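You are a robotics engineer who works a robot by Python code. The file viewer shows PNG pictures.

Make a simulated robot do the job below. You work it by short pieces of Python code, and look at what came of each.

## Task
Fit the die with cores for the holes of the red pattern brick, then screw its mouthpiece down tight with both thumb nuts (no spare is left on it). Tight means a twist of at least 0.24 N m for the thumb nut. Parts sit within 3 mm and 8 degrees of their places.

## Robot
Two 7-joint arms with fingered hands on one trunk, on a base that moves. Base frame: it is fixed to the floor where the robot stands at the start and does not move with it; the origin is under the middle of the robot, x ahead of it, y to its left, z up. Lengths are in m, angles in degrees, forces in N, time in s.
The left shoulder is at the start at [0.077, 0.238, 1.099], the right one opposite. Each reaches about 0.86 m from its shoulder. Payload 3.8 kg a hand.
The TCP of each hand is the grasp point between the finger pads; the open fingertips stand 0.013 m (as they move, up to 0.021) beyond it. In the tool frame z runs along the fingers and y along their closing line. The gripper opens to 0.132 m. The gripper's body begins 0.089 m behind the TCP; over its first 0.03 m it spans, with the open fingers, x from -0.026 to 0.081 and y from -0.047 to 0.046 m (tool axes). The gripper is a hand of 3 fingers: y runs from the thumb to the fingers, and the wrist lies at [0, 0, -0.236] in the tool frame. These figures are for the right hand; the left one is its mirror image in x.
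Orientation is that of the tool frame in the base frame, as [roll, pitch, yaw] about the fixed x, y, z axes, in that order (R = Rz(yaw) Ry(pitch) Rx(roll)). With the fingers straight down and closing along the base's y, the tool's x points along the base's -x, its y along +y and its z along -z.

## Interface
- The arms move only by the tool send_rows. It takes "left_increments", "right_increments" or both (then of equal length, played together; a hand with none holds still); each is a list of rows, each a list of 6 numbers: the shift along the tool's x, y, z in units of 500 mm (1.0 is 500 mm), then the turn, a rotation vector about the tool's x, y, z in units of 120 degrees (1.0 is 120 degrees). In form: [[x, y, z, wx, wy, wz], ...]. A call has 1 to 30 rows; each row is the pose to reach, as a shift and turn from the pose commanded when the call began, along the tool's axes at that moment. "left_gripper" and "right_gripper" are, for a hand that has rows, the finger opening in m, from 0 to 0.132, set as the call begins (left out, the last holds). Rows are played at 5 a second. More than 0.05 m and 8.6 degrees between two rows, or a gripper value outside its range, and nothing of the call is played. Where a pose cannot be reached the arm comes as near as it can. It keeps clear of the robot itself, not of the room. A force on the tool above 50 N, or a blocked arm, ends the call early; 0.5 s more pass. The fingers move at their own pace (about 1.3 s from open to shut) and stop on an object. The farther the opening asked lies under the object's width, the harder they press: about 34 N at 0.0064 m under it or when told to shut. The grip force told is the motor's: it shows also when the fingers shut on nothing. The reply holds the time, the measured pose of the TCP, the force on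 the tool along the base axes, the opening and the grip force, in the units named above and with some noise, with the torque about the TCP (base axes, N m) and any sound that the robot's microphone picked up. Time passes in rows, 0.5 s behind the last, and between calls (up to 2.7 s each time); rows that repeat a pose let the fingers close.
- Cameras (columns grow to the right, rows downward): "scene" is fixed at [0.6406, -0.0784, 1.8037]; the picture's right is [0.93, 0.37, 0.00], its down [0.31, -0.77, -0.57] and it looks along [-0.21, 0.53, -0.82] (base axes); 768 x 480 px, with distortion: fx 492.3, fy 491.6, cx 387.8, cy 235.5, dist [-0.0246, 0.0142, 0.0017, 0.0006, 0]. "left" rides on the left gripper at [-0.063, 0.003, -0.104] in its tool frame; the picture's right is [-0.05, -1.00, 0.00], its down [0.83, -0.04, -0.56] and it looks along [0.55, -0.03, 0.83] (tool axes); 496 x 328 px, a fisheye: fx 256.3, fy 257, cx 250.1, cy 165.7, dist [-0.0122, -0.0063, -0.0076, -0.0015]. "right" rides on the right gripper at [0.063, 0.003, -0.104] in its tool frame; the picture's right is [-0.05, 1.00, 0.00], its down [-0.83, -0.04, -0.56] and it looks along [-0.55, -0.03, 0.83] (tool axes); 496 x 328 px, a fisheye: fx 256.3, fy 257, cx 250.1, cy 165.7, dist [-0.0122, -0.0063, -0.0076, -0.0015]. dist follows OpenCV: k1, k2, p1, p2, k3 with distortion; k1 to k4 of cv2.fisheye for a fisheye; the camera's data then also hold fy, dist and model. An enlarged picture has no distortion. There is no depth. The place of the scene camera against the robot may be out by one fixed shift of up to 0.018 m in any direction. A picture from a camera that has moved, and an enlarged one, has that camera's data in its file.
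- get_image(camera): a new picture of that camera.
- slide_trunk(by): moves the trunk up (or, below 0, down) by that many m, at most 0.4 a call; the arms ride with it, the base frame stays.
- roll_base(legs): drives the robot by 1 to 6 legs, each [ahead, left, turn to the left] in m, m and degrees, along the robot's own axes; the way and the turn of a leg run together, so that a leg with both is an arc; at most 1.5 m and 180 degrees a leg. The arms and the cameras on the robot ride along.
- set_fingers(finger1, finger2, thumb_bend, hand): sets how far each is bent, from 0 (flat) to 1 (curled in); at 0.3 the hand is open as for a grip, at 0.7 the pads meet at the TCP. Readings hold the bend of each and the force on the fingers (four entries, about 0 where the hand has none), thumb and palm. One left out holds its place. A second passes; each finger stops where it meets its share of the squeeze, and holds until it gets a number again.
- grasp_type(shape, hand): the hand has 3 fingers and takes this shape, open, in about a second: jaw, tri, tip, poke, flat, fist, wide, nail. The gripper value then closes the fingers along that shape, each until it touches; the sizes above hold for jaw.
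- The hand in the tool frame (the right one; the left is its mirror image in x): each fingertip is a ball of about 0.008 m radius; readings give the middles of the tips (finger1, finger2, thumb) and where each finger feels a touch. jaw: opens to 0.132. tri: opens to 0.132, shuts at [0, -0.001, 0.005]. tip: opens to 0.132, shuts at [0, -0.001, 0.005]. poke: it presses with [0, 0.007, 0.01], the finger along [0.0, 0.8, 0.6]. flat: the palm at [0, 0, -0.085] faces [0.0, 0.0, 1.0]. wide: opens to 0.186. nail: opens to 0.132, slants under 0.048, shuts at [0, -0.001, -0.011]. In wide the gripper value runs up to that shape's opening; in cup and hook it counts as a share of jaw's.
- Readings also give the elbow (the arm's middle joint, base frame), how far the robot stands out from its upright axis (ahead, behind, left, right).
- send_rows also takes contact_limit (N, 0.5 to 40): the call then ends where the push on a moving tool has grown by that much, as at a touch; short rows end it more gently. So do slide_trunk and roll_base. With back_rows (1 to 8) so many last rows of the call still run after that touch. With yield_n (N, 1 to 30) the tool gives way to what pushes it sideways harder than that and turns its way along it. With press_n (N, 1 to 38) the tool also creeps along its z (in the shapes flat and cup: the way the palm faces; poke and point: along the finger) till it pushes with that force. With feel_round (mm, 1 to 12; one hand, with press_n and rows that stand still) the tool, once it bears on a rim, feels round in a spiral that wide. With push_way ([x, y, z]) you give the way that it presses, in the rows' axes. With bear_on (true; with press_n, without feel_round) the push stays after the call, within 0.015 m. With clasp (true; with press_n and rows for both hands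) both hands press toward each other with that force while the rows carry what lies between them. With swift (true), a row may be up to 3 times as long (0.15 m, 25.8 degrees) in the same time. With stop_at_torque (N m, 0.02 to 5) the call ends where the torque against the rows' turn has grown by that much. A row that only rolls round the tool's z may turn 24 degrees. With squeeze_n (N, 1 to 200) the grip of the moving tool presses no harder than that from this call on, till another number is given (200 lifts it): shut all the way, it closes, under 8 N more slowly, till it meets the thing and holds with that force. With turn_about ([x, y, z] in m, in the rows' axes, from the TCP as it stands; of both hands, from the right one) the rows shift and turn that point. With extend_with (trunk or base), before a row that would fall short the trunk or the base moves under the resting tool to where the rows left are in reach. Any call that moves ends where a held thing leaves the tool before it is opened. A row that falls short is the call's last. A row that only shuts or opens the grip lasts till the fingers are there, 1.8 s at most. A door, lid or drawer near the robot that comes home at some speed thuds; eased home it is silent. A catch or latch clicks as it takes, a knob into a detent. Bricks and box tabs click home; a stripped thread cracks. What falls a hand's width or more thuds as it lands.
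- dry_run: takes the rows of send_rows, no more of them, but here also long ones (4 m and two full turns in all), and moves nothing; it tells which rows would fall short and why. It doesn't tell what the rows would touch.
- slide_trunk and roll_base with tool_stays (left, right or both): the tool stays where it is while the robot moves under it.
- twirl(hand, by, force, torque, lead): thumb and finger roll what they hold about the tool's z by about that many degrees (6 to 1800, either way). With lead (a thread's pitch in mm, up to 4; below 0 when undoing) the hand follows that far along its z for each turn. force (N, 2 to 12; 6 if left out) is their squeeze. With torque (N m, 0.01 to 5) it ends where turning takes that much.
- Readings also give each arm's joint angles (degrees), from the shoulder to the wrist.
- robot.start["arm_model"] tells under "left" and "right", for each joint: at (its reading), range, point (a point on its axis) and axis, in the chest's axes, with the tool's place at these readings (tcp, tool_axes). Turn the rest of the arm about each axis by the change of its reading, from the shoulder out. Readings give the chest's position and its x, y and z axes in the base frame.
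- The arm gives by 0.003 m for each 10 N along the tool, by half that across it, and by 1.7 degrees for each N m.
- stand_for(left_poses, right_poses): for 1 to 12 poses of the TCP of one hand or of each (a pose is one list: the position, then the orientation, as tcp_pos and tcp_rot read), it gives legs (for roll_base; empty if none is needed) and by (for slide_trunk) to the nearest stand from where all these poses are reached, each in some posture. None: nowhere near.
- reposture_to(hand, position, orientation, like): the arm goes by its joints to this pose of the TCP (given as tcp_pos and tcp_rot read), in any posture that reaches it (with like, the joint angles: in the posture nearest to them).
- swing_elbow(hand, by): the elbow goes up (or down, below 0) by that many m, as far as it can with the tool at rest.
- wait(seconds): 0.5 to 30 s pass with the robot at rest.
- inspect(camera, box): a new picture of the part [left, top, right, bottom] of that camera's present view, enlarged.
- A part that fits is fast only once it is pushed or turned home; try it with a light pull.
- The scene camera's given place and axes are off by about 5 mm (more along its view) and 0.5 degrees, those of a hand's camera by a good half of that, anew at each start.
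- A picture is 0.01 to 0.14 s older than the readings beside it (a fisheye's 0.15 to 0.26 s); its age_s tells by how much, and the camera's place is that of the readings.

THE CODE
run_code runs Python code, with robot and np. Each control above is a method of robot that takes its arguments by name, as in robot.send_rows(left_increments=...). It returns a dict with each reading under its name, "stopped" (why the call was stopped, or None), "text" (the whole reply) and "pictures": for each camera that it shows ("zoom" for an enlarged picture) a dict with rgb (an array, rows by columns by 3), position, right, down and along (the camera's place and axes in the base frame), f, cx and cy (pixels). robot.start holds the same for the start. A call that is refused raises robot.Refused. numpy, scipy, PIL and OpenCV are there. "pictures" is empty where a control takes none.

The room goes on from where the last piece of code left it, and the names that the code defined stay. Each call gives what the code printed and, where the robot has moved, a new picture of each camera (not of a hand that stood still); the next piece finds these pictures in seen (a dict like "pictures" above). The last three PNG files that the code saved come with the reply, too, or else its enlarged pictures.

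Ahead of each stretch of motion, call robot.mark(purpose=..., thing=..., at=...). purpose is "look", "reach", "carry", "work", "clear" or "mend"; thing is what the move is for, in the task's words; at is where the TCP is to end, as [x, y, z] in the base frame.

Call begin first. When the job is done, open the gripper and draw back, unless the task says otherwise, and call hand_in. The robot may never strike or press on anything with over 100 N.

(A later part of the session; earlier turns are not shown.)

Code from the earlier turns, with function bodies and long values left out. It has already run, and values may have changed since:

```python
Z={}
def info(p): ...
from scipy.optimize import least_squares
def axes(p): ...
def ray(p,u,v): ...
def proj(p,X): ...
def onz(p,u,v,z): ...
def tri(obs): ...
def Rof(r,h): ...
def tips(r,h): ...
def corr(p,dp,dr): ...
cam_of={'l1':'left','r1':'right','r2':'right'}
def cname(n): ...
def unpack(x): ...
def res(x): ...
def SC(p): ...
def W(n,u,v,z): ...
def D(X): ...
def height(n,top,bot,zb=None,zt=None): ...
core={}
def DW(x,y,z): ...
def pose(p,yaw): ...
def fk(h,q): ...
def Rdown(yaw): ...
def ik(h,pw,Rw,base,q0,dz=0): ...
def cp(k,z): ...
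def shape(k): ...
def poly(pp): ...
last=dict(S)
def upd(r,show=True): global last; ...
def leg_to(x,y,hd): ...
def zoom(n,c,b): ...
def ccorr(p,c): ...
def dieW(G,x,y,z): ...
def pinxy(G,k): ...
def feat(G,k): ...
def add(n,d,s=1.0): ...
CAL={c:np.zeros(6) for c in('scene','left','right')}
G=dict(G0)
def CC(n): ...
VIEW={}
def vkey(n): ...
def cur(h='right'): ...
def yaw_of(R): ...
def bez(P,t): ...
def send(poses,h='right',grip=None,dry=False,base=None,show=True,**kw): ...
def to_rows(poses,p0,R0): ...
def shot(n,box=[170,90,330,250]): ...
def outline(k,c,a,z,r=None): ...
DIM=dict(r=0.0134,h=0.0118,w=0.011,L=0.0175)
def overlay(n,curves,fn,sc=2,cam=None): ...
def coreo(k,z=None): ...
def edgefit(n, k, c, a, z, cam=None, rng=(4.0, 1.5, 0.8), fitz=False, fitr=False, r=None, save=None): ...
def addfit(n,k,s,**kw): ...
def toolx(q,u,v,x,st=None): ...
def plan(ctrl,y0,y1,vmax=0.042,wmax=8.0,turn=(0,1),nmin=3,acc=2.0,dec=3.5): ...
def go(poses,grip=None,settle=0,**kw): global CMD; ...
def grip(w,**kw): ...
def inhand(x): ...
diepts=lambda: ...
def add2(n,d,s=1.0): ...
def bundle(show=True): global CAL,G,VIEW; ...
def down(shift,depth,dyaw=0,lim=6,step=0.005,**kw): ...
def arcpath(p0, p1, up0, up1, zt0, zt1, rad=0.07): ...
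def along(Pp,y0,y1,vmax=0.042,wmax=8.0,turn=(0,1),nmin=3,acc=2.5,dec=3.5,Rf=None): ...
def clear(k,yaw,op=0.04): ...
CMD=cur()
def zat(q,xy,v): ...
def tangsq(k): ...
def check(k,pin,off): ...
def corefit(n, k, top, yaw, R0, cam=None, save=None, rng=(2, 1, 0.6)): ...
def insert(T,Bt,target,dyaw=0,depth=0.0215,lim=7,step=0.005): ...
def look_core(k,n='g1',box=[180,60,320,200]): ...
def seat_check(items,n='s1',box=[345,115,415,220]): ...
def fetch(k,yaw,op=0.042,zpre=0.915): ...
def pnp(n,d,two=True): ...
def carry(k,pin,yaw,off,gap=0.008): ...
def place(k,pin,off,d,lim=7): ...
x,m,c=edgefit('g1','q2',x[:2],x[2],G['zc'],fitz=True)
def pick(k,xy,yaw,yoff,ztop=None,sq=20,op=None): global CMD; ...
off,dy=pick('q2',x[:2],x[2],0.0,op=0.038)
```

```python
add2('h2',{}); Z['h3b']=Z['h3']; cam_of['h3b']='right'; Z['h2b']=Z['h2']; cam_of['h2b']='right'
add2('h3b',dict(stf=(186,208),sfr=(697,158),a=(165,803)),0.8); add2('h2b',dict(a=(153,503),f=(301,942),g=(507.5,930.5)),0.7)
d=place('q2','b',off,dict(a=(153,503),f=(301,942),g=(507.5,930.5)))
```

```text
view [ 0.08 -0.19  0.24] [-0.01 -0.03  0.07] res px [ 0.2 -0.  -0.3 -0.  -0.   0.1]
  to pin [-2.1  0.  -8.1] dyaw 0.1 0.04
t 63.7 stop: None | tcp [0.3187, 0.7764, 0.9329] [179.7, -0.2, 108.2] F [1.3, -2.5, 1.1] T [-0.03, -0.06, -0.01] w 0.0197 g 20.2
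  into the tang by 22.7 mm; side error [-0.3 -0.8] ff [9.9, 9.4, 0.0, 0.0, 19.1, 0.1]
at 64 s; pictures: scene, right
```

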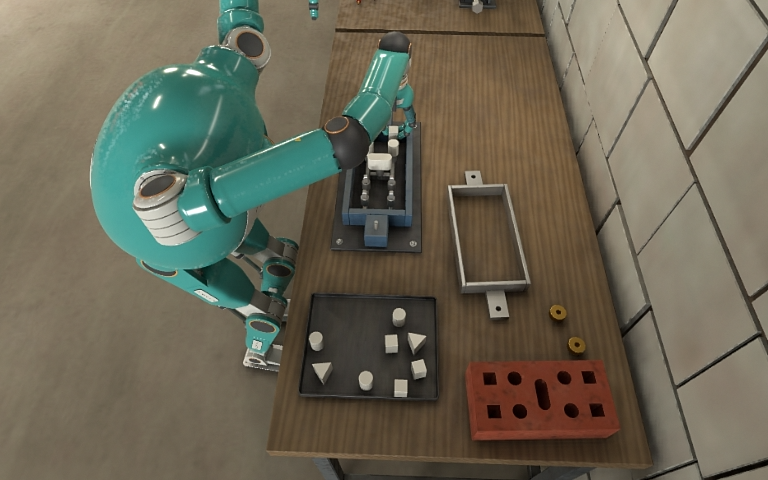

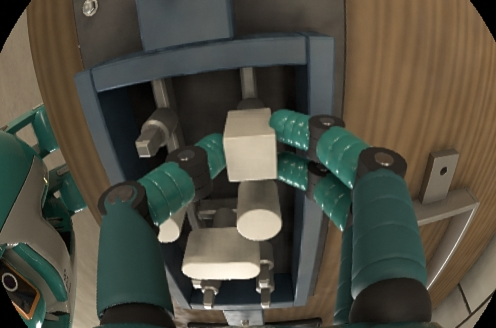

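```python
cl=[(y,clear('c4',y)) for y in(85,90,95,100,105,110,115)]; print(cl)
yw=100
x=fetch('c4',yw,op=0.04)
seat_check([('ob','e'),('c','d'),('c','c'),('q','b')])
```

```text
[(85, (3.6, 'tA')), (90, (6.2, 'tA')), (95, (9.0, 'tA')), (100, (12.0, 'tA')), (105, (14.5, 'tA')), (110, (17.0, 'tA')), (115, (19.6, 'tA'))]
t 68.7 stop: None | tcp [0.5071, 0.3304, 0.9136] [179.9, -0.5, 99.9] F [0.0, -0.1, -0.7] T [-0.01, 0.0, 0.0] w 0.0392 g 0.1
c4 fit [0.5062 0.329  0.     0.89   0.0134] 0.04 64 moved [-0.3 -1.6] in tool (array([-0.0014, -0.0011,  0.0236]), np.float64(-99.90000000000002))
 seat e [-0.1 -0. ] 0.3 0.01 63
 seat d [ 0.5 -0.2] 0.0 0.03 64
 seat c [-0.3  0.5] 0.0 0.02 61
 seat b [-0.1  0.2] 0.1 0.02 40
at 69 s; pictures: scene, right, o1.png, o2.png
```

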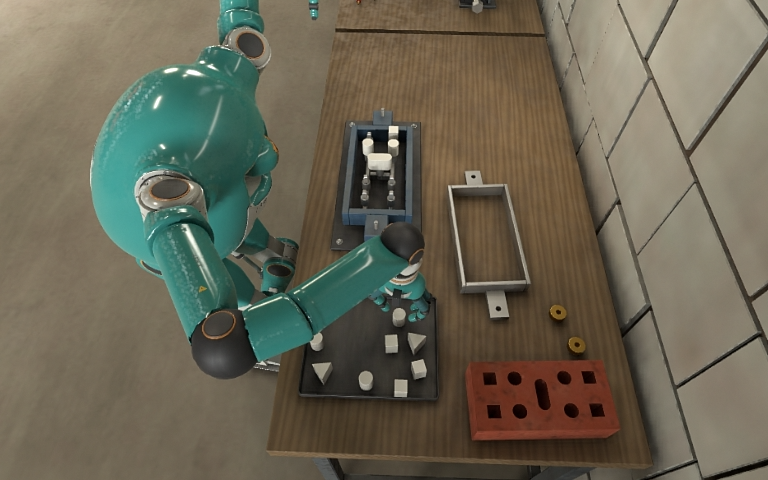

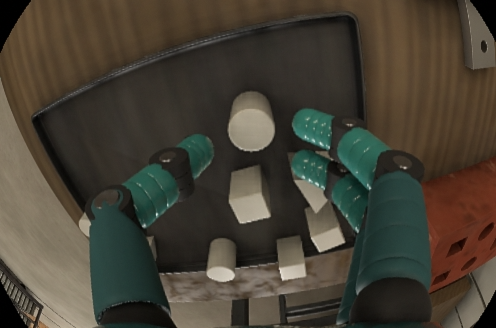

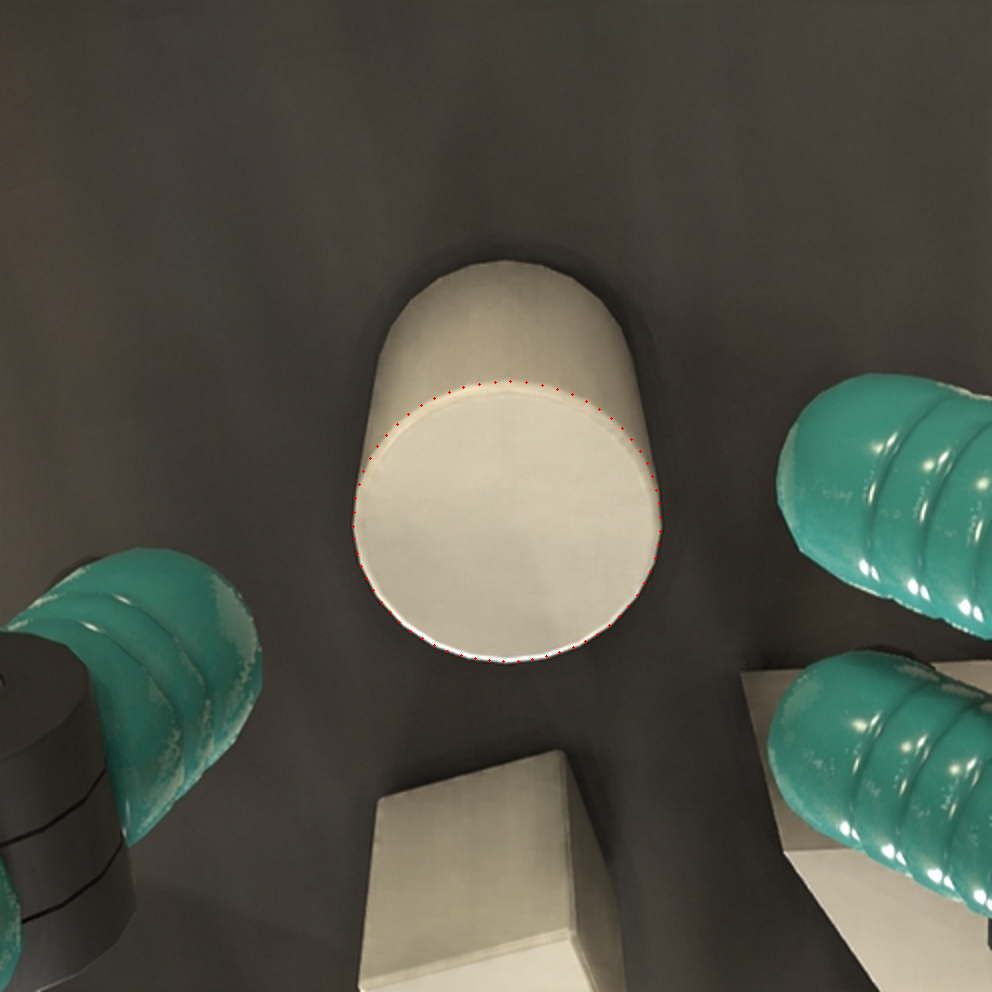

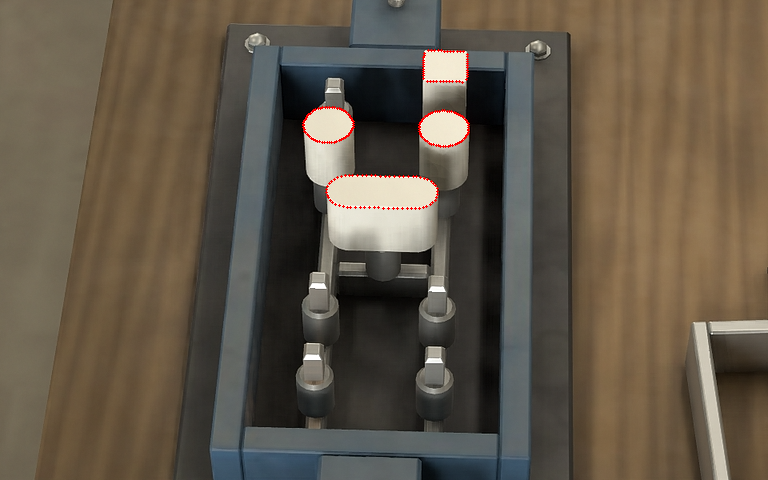

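```python
off,dy=pick('c4',x[:2],100,0.001,ztop=0.889)
assert 0.015<last['right_width']<0.024 and np.abs(off[:2]).max()<0.004
off=off+[0,0.001,-0.0005]
carry('c4','g',G['ang']+90,off)
```

```text
t 69.9 stop: None | tcp [0.5054, 0.3292, 0.8827] [179.8, -0.1, 99.9] F [0.6, 0.1, -0.5] T [-0.01, 0.01, 0.04] w 0.0392 g 0.0
t 71.2 stop: None | tcp [0.5054, 0.3291, 0.8828] [179.8, -0.1, 99.9] F [-0.2, 0.2, 0.5] T [0.0, 0.0, 0.02] w 0.0197 g 13.1
  tips [[0.012, 0.0174, 0.0057], [-0.0118, 0.0168, 0.0055], [0.0, -0.0191, 0.0035]] ff [4.2, 2.8, 0.0, 0.0, 7.4, 0.0] [('right_touch', [[0.0083, 0.0121, 0.0051], [-0.0071, 0.0107, 0.0049], [0.0001, -0.0122, 0.0038]])]
held [  0.5056   0.3286 100.       0.8901   0.0134] 0.04 43 (array([-0.0005,  0.0001, -0.0073]), np.float64(0.10000000000000853))
t 74.6 stop: None | tcp [0.3664, 0.6407, 0.9572] [-179.8, 0.3, 109.6] F [0.8, 0.6, -0.1] T [-0.03, -0.04, 0.02] w 0.0184 g 20.1
held 0.04 [ 0.35  1.93 -0.57  2.11  2.    0.01] to pin [-0.2 -0.2 -4.8]
{'a': (-272.2, -922.5), 'b': (398.6, -1005.0), 'c': (-50.2, -194.6), 'd': (441.6, -237.0), 'e': (270.7, 215.4), 'f': (162.3, 502.2), 'g': (482.2, 485.6), 'h': (220.5, 693.3), 'i': (493.1, 681.8)}
at 75 s; pictures: scene, right, o2.png, o1.png
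```

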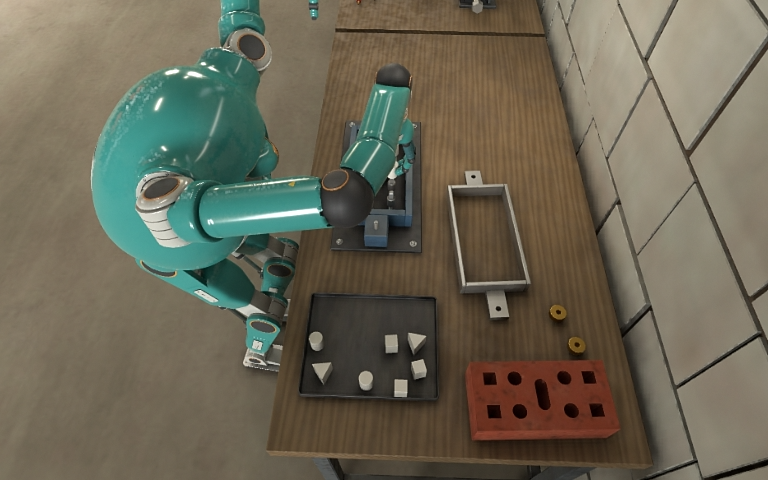

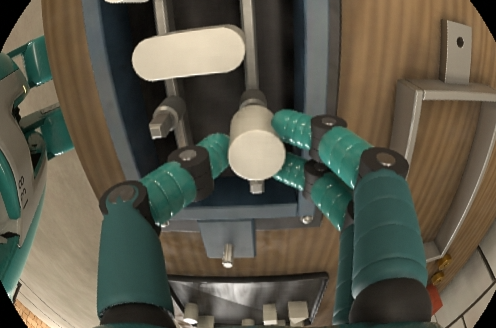

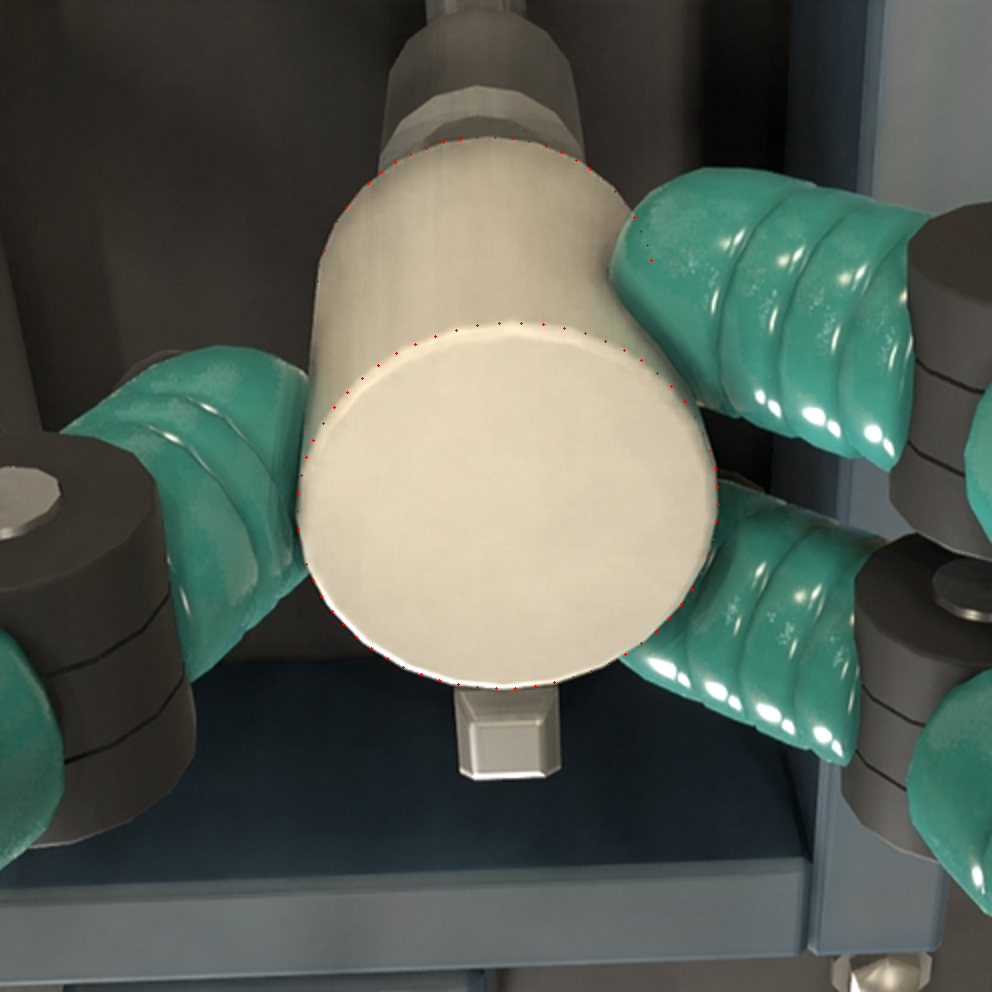

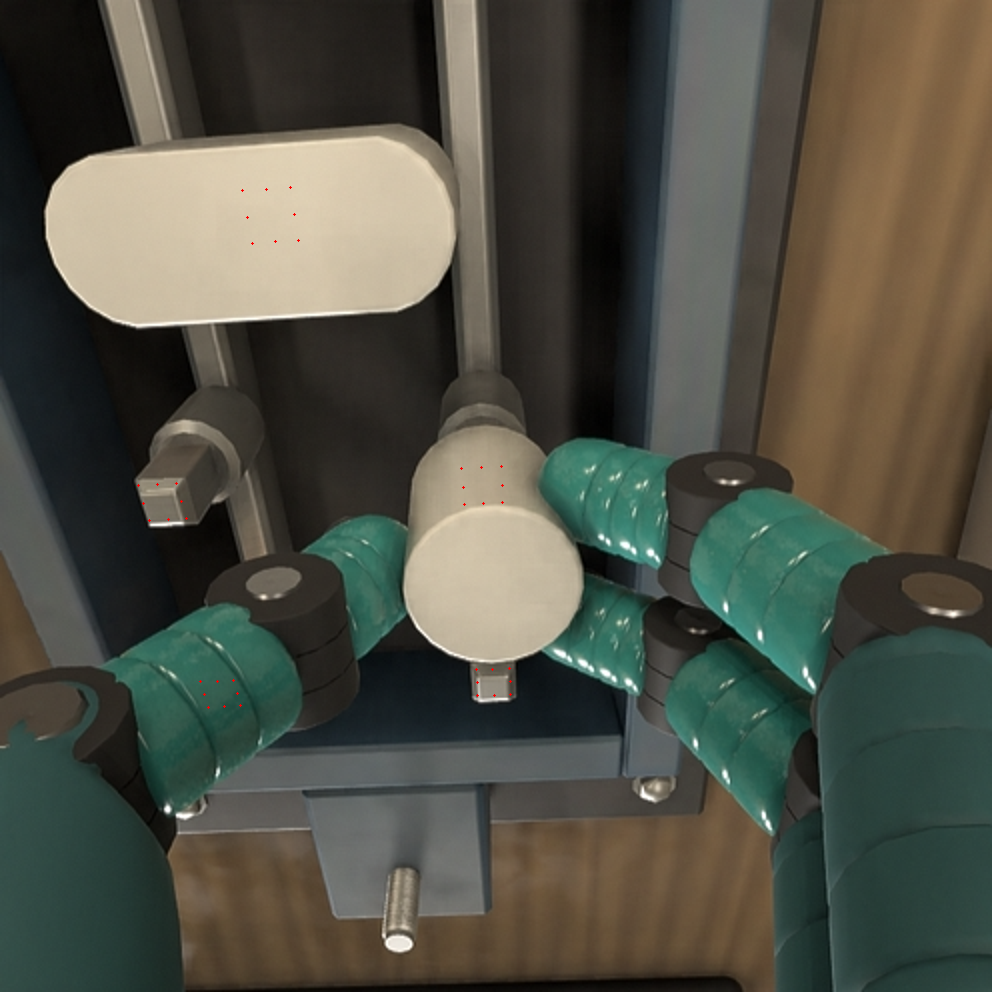

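```python
Z['h2c']=Z['h2']; cam_of['h2c']='right'; pts_=dict(f=(161.5,508),i=(493.5,687.5),stn=(399,942),snr=(654,792)); add2('h2c',pts_,0.8)
d=place('c4','g',off,pts_)
```

```text
view [ 0.06 -0.86  0.13] [ 0.15 -0.01 -0.1 ] res px [ 0.3  0.  -0.3  0.1 -0.4  0.7  0.4 -1.4]
  to pin [ 0.  -1.1 -4. ] dyaw 0 0.04
t 76.3 stop: None | tcp [0.3655, 0.6388, 0.9331] [177.9, -1.6, 110.0] F [-0.5, -0.6, 1.7] T [-0.03, 0.01, -0.02] w 0.0188 g 19.9
  into the tang by 20.0 mm; side error [-0.3  0.4] ff [10.3, 8.6, 0.0, 0.0, 18.0, 0.0]
at 76 s; pictures: scene, right
```

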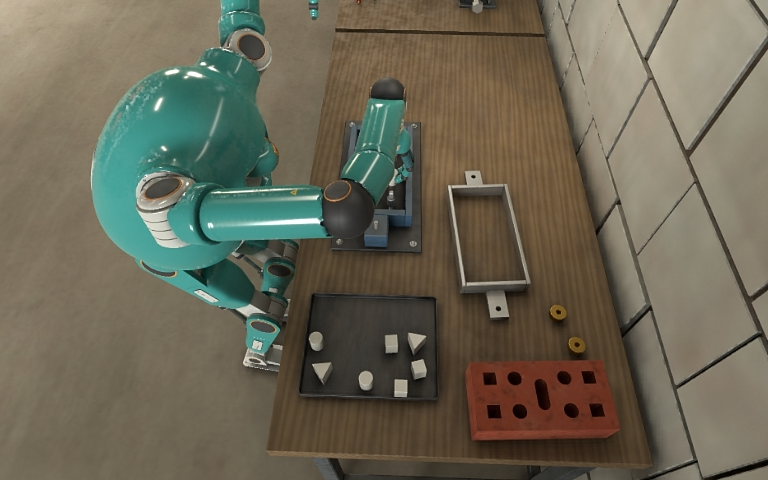

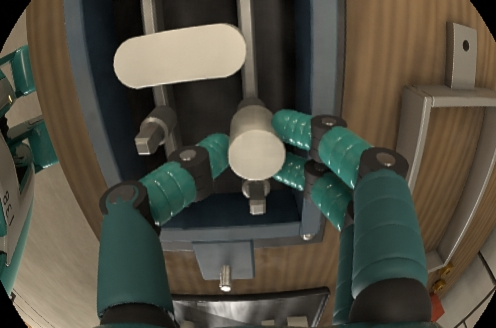

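```python
print(clear('q1',core['q1'][1]))
x=fetch('q1',core['q1'][1],op=0.04)
seat_check([('ob','e'),('c','d'),('c','c'),('q','b'),('c','g')])
```

```text
(16.5, 'q3')
t 81.1 stop: None | tcp [0.5126, 0.2704, 0.9163] [179.6, 0.0, 24.9] F [-0.5, -0.1, -0.5] T [0.0, 0.01, 0.04] w 0.0399 g 0.1
q1 fit [ 0.5113  0.2711 24.8392  0.8883  0.012 ] 0.02 48 moved [-1.8 -0.4] in tool (array([-0.0009, -0.0014,  0.0279]), np.float64(-0.060812371141178545))
 seat e [-0.1  0. ] 0.3 0.01 64
 seat d [ 0.5 -0.2] 0.0 0.03 64
 seat c [-0.3  0.5] 0.0 0.02 64
 seat b [-0.1  0.2] 0.1 0.02 40
 seat g [ 0.3 -0.2] 0.0 0.03 60
at 81 s; pictures: scene, right, o1.png, o2.png
```

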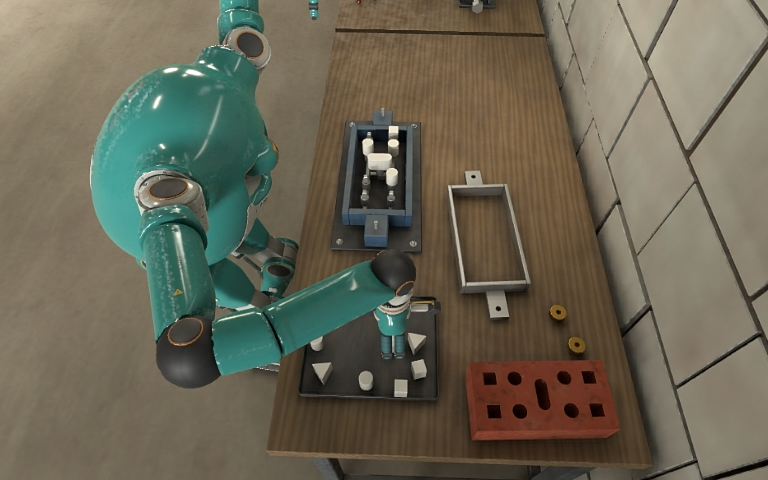

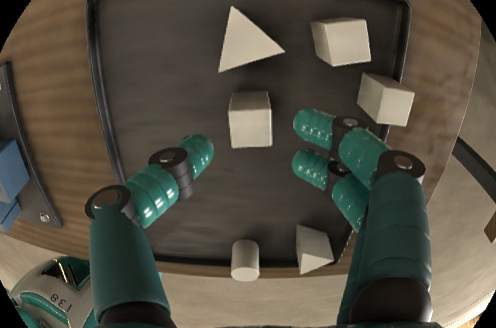

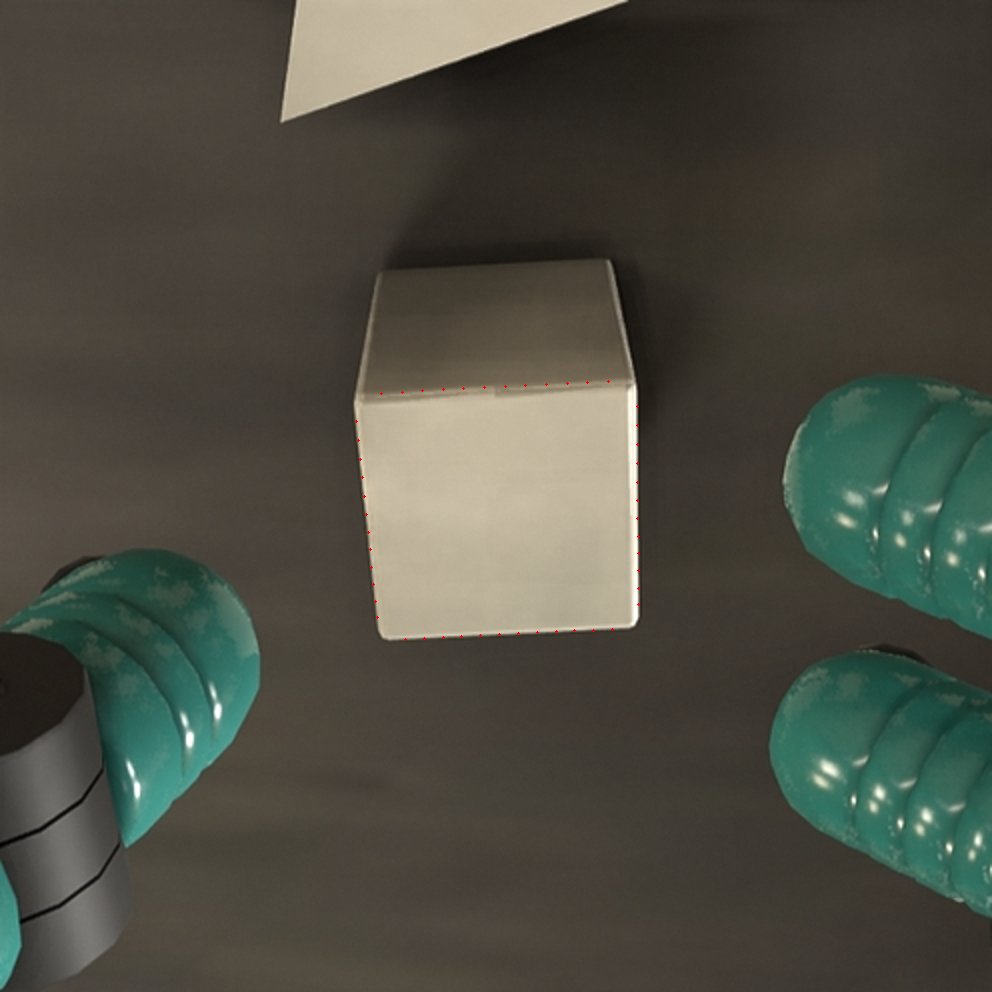

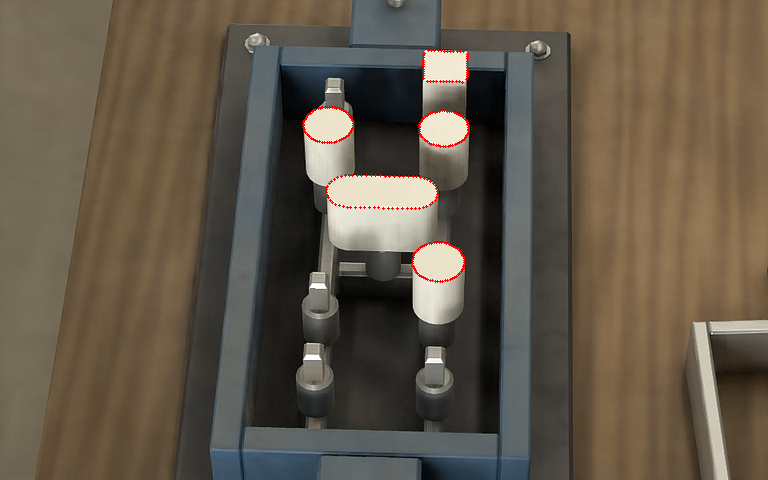

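```python
off,dy=pick('q1',x[:2],x[2],0.0)
assert 0.016<last['right_width']<0.024 and np.abs(off[:2]).max()<0.004 and abs(dy)<8
carry('q1','a',G['ang']+90-dy,off)
zoom('h3','right',[130,0,380,110]); overlay('h3',diepts(),'o3.png')
```

```text
t 82.3 stop: None | tcp [0.5129, 0.2717, 0.8801] [-180.0, 0.0, 25.1] F [-0.1, 0.5, 0.3] T [0.02, 0.04, 0.0] w 0.0399 g 0.0
t 83.6 stop: None | tcp [0.5128, 0.2714, 0.88] [-180.0, 0.0, 25.1] F [-0.7, -0.2, -0.5] T [-0.03, -0.02, -0.02] w 0.0212 g 20.4
  tips [[0.0121, 0.0163, 0.0049], [-0.0117, 0.0168, 0.005], [-0.0002, -0.0192, 0.0032]] ff [7.0, 6.4, 0.0, 0.0, 13.5, 0.1] [('right_touch', [[0.0111, 0.0118, 0.0054], [-0.0122, 0.0111, 0.0058], [0.0, -0.0126, 0.003]])]
held [ 0.5112  0.2728 26.4061  0.8873  0.012 ] 0.02 39 (array([-0.0008, -0.002 , -0.0073]), np.float64(1.3061346434156462))
t 88.0 stop: None | tcp [0.264, 0.7583, 0.9625] [179.9, -0.1, 108.2] F [-0.6, -0.5, -0.4] T [0.0, -0.01, 0.03] w 0.0207 g 19.9
held 0.03 [1.45 1.24 1.04 0.44 1.28 2.19] to pin [ -3.8  -2.6 -11.2]
{'a': (452.8, 488.9), 'b': (770.8, 465.1), 'c': (472.6, 679.3), 'd': (744.5, 662.1), 'e': (605.3, 816.3), 'f': (499.1, 934.0), 'g': (709.4, 923.9), 'h': (508.3, 1022.1), 'i': (697.4, 1014.1)}
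at 88 s; pictures: scene, right, o2.png, o1.png, o3.png
```

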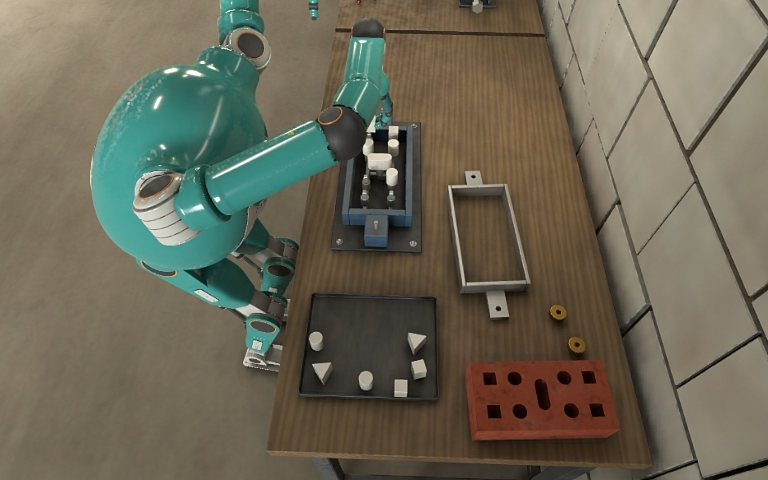

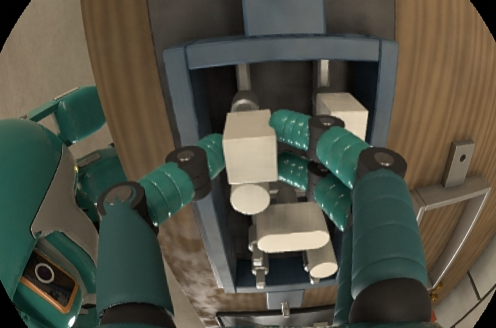

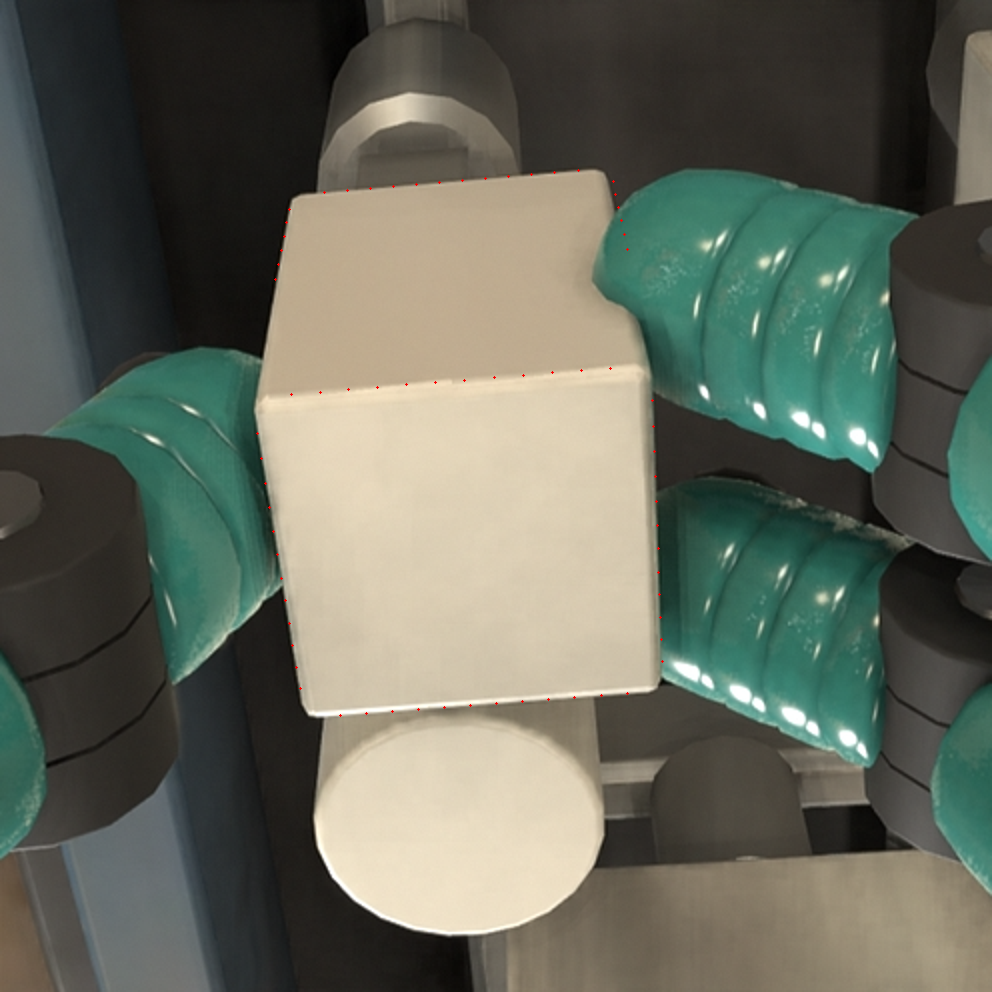

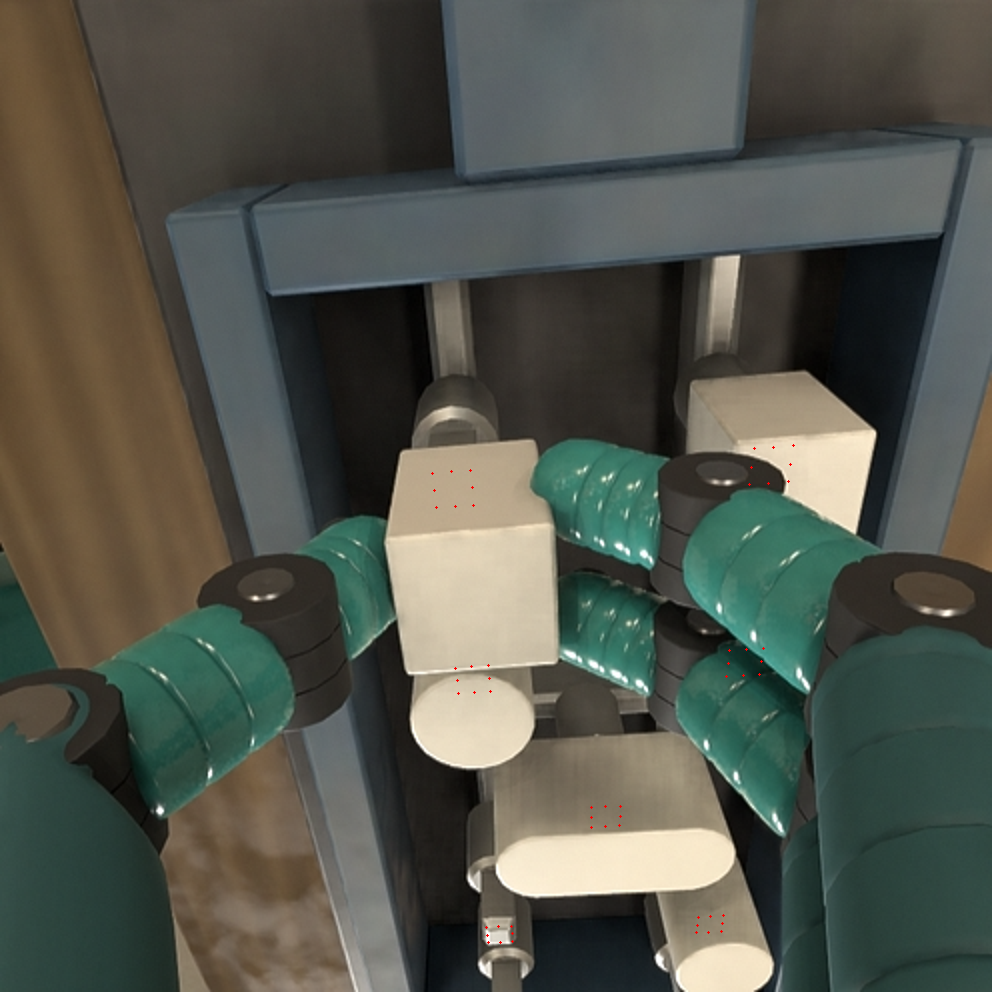

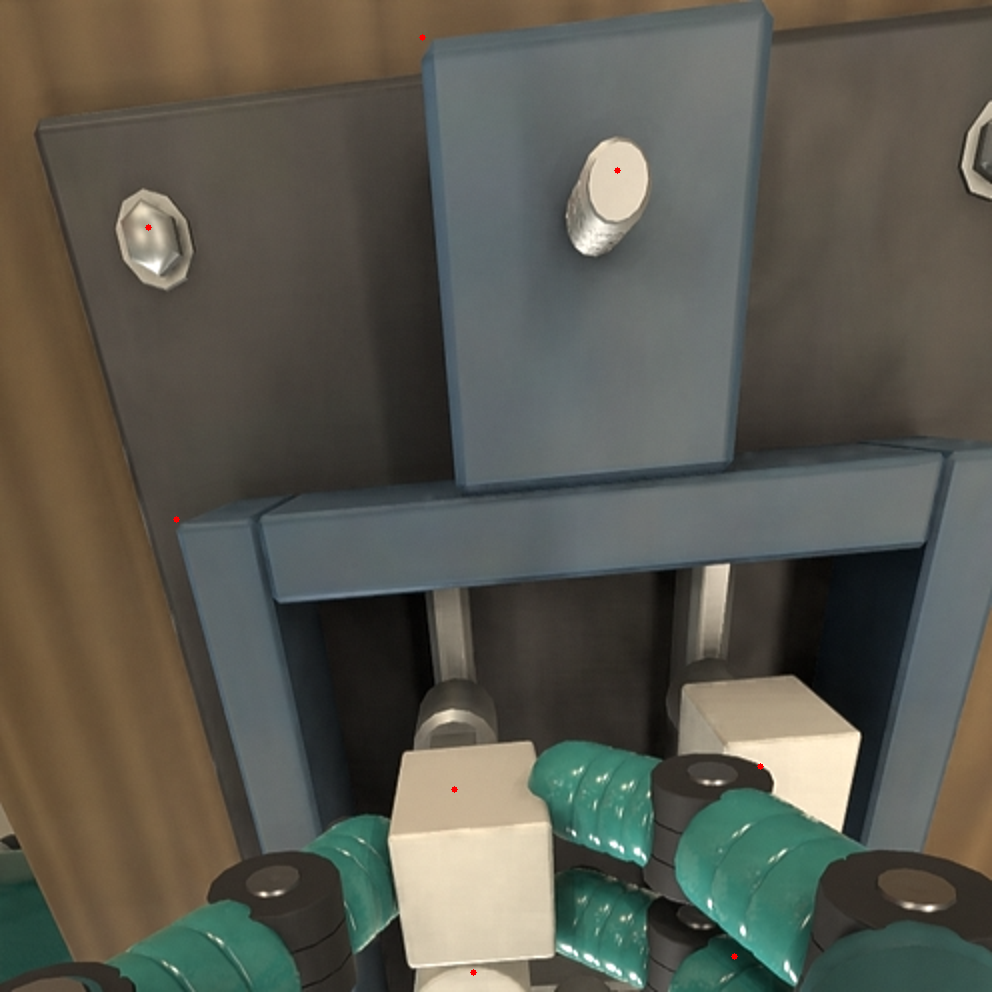

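```python
def foot(pin): x,y=pinxy(G,pin); return dieW(G,x,y+0.005,0.9059)
print(proj(CC('h1'),foot('a'))*2+0.5)
def pnpm(L):
    key=vkey(L[0][0])
    def f(c): return np.r_[np.concatenate([(proj(ccorr(Z[n],CAL['right']+c),X)[0]-(np.array(uv)-0.5)/2)/s for n,X,uv,s in L]),c[:3]/0.0012,c[3:]/np.radians(0.15)]
    s=least_squares(f,np.zeros(6),x_scale=[1e-3]*6); VIEW[key]=s.x
    print('  view',np.round(s.x[:3]*1000,2),np.round(np.degrees(s.x[3:]),2),'res',np.round(s.fun[:-6],1))
Z['h3d']=Z['h3']; cam_of['h3d']='right'
stf_=onz(CC('h3b'),92.75,103.75,G['zs']); print('stud from the last view',D(stf_))
pnpm([('h1',foot('a'),(411.5,151.5),1.5),('h2',feat(G,'f'),(498,937),0.7),('h3',stf_,(618,181),1.0)])
add2('h3d',dict(stf=(618,181),sfl=(150,235)),0.8)
d=place('q1','a',off,None)
```

```text
[[412.9649 144.2005]]
stud from the last view [  0.6036 183.6213 928.3848]
  view [ 0.33 -0.6   0.76] [ 0.01 -0.02  0.02] res [-0.6 -0.7  0.3  0.2  0.5  0.5]
  to pin [ -4.   -2.8 -10.2] dyaw -0.4 0.03
t 89.8 stop: None | tcp [0.2613, 0.7538, 0.9304] [179.6, -1.3, 107.9] F [0.4, 0.1, 1.4] T [0.0, 0.03, 0.01] w 0.0206 g 20.2
  into the tang by 21.9 mm; side error [ 1.3 -1.1] ff [9.8, 8.4, 0.0, 0.0, 17.6, 0.0]
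at 90 s; pictures: scene, right
```

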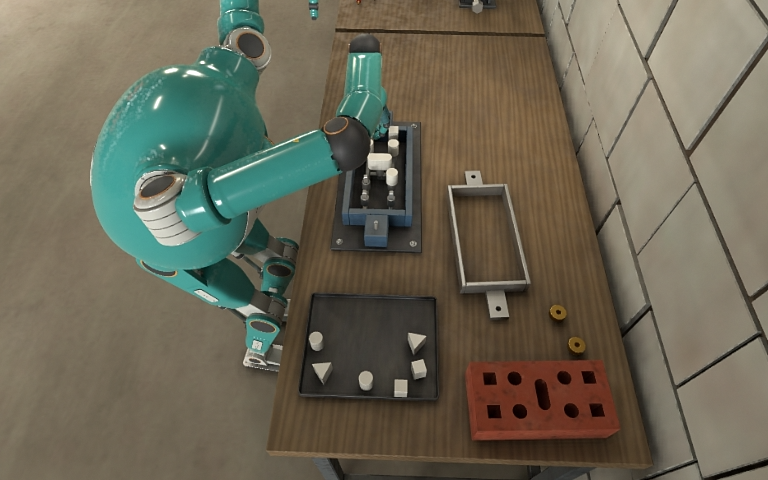

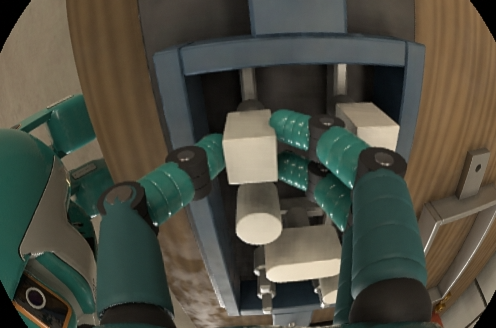

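```python
print([(y,clear('c5',y)) for y in(50,60,70,80,90,100)])
x=fetch('c5',65,op=0.04)
done=[('ob','e'),('c','d'),('c','c'),('q','b'),('c','g'),('q','a')]; seat_check(done)
```

```text
[(50, (17.2, 'q4')), (60, (13.6, 'q4')), (70, (10.9, 'q4')), (80, (9.3, 'q4')), (90, (8.7, 'q4')), (100, (10.3, 'q4'))]
t 95.4 stop: None | tcp [0.4951, 0.1862, 0.9151] [-179.9, 0.0, 64.6] F [-0.6, -0.2, 0.1] T [-0.01, 0.01, -0.02] w 0.0402 g 0.1
c5 fit [0.4957 0.1831 0.     0.8888 0.0134] 0.04 64 moved [ 0.1 -1.1] in tool (array([-0.0026,  0.002 ,  0.0263]), np.float64(-64.6))
 seat e [-0.1 -0. ] 0.4 0.0 64
 seat d [ 0.5 -0.1] 0.0 0.03 64
 seat c [-0.3  0.4] 0.0 0.04 63
 seat b [0.1 0.3] -0.5 0.02 41
 seat g [ 0.3 -0.2] 0.0 0.03 64
 seat a [-0.4  0.1] 0.6 0.02 39
at 95 s; pictures: scene, right, o1.png, o2.png
```

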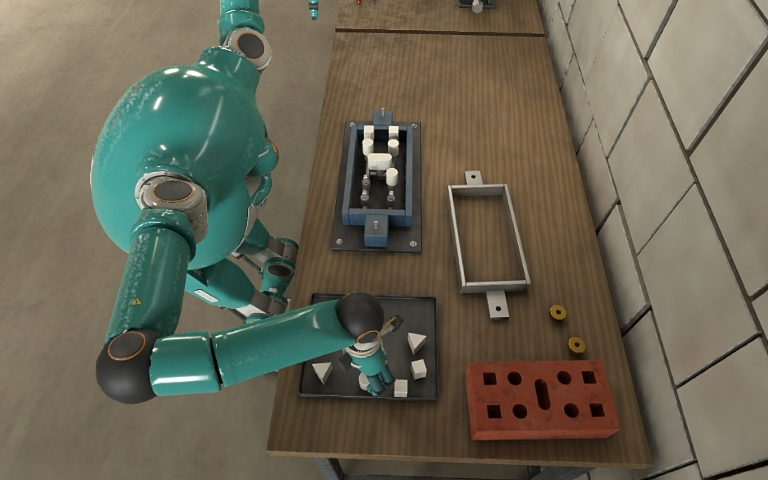

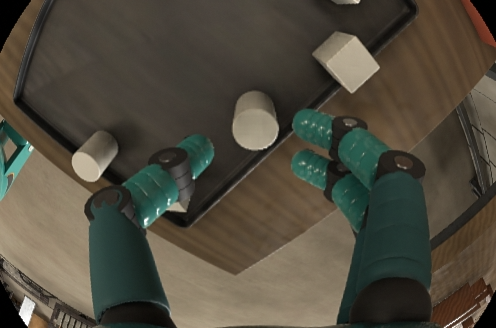

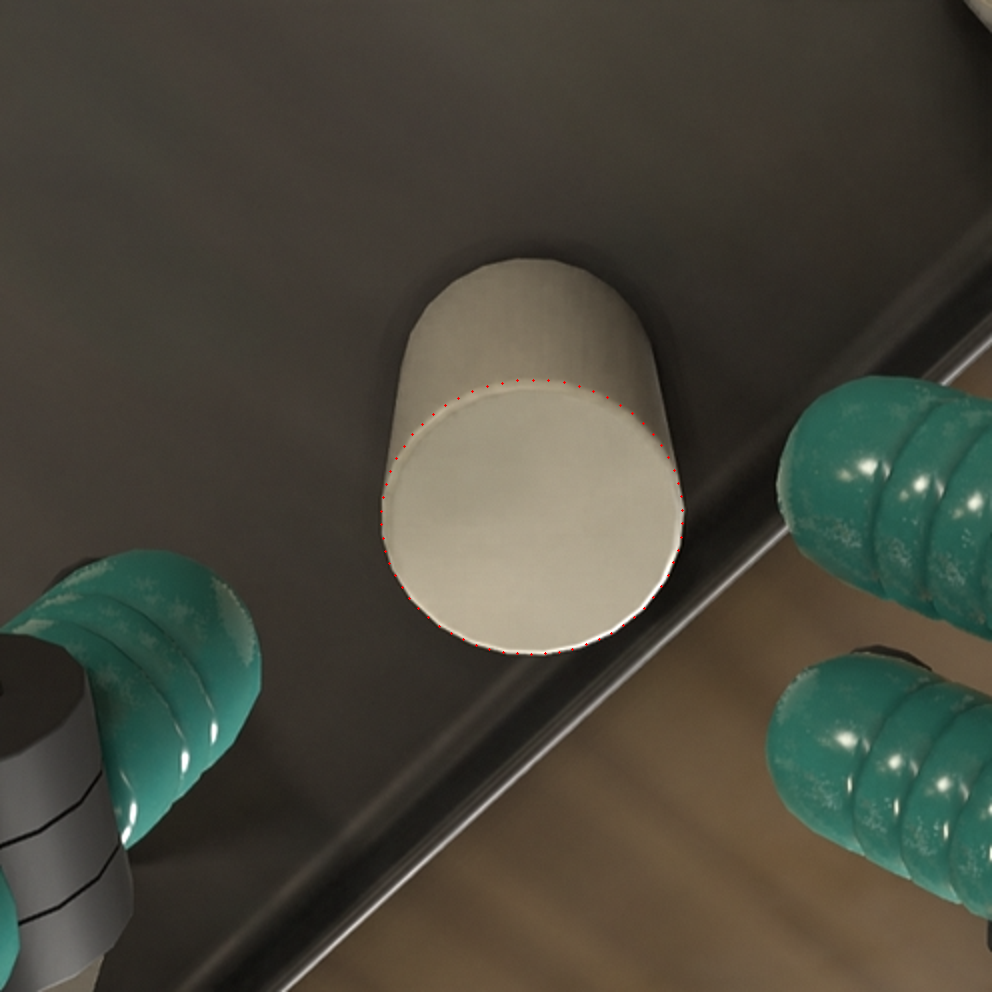

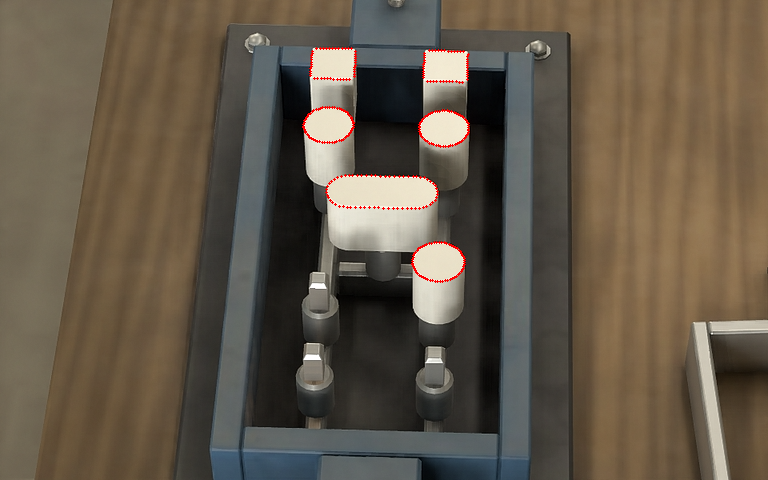

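```python
off,dy=pick('c5',x[:2],65,0.001)
assert 0.015<last['right_width']<0.024 and np.abs(off[:2]).max()<0.004
off=off+[0,0.001,-0.0005]
carry('c5','f',G['ang']+90,off)
print(proj(CC('h1'),foot('f'))*2+0.5,proj(CC('h2'),feat(G,'stn'))*2+0.5)
```

```text
t 97.0 stop: None | tcp [0.4937, 0.1826, 0.8823] [-179.8, 0.0, 65.2] F [0.4, 0.9, 0.8] T [0.01, -0.06, 0.03] w 0.0402 g 0.0
t 98.3 stop: None | tcp [0.4937, 0.1825, 0.8826] [-179.8, 0.0, 65.2] F [0.3, 0.4, 0.1] T [0.06, 0.0, -0.01] w 0.0199 g 19.8
  tips [[0.012, 0.0178, 0.0051], [-0.0122, 0.0151, 0.0052], [0.0008, -0.02, 0.0037]] ff [3.9, 3.0, 0.0, 0.0, 6.8, 0.0] [('right_touch', [[0.0078, 0.0115, 0.0048], [-0.0075, 0.0105, 0.0043], [0.0012, -0.0125, 0.0032]])]
held [ 0.4955  0.1833 65.      0.8899  0.0134] 0.05 44 (array([ 0.0014,  0.0012, -0.0074]), np.float64(-0.19999999999998863))
t 102.2 stop: None | tcp [0.3084, 0.6175, 0.9592] [179.9, 0.1, 109.9] F [-0.4, 0.1, -0.5] T [0.01, 0.0, -0.01] w 0.021 g 20.0
held 0.04 [ 0.28 -0.11 -0.36  0.94  1.56  0.01] to pin [-1.   1.4 -7. ]
{'a': (397.8, -1006.8), 'b': (1093.8, -1081.0), 'c': (439.2, -250.8), 'd': (945.5, -291.0), 'e': (660.4, 174.9), 'f': (478.8, 471.8), 'g': (805.6, 454.4), 'h': (489.6, 669.9), 'i': (767.5, 657.0)}
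[[468.3593 103.1188]] [[612.6483 922.273 ]]
at 102 s; pictures: scene, right, o2.png, o1.png
```

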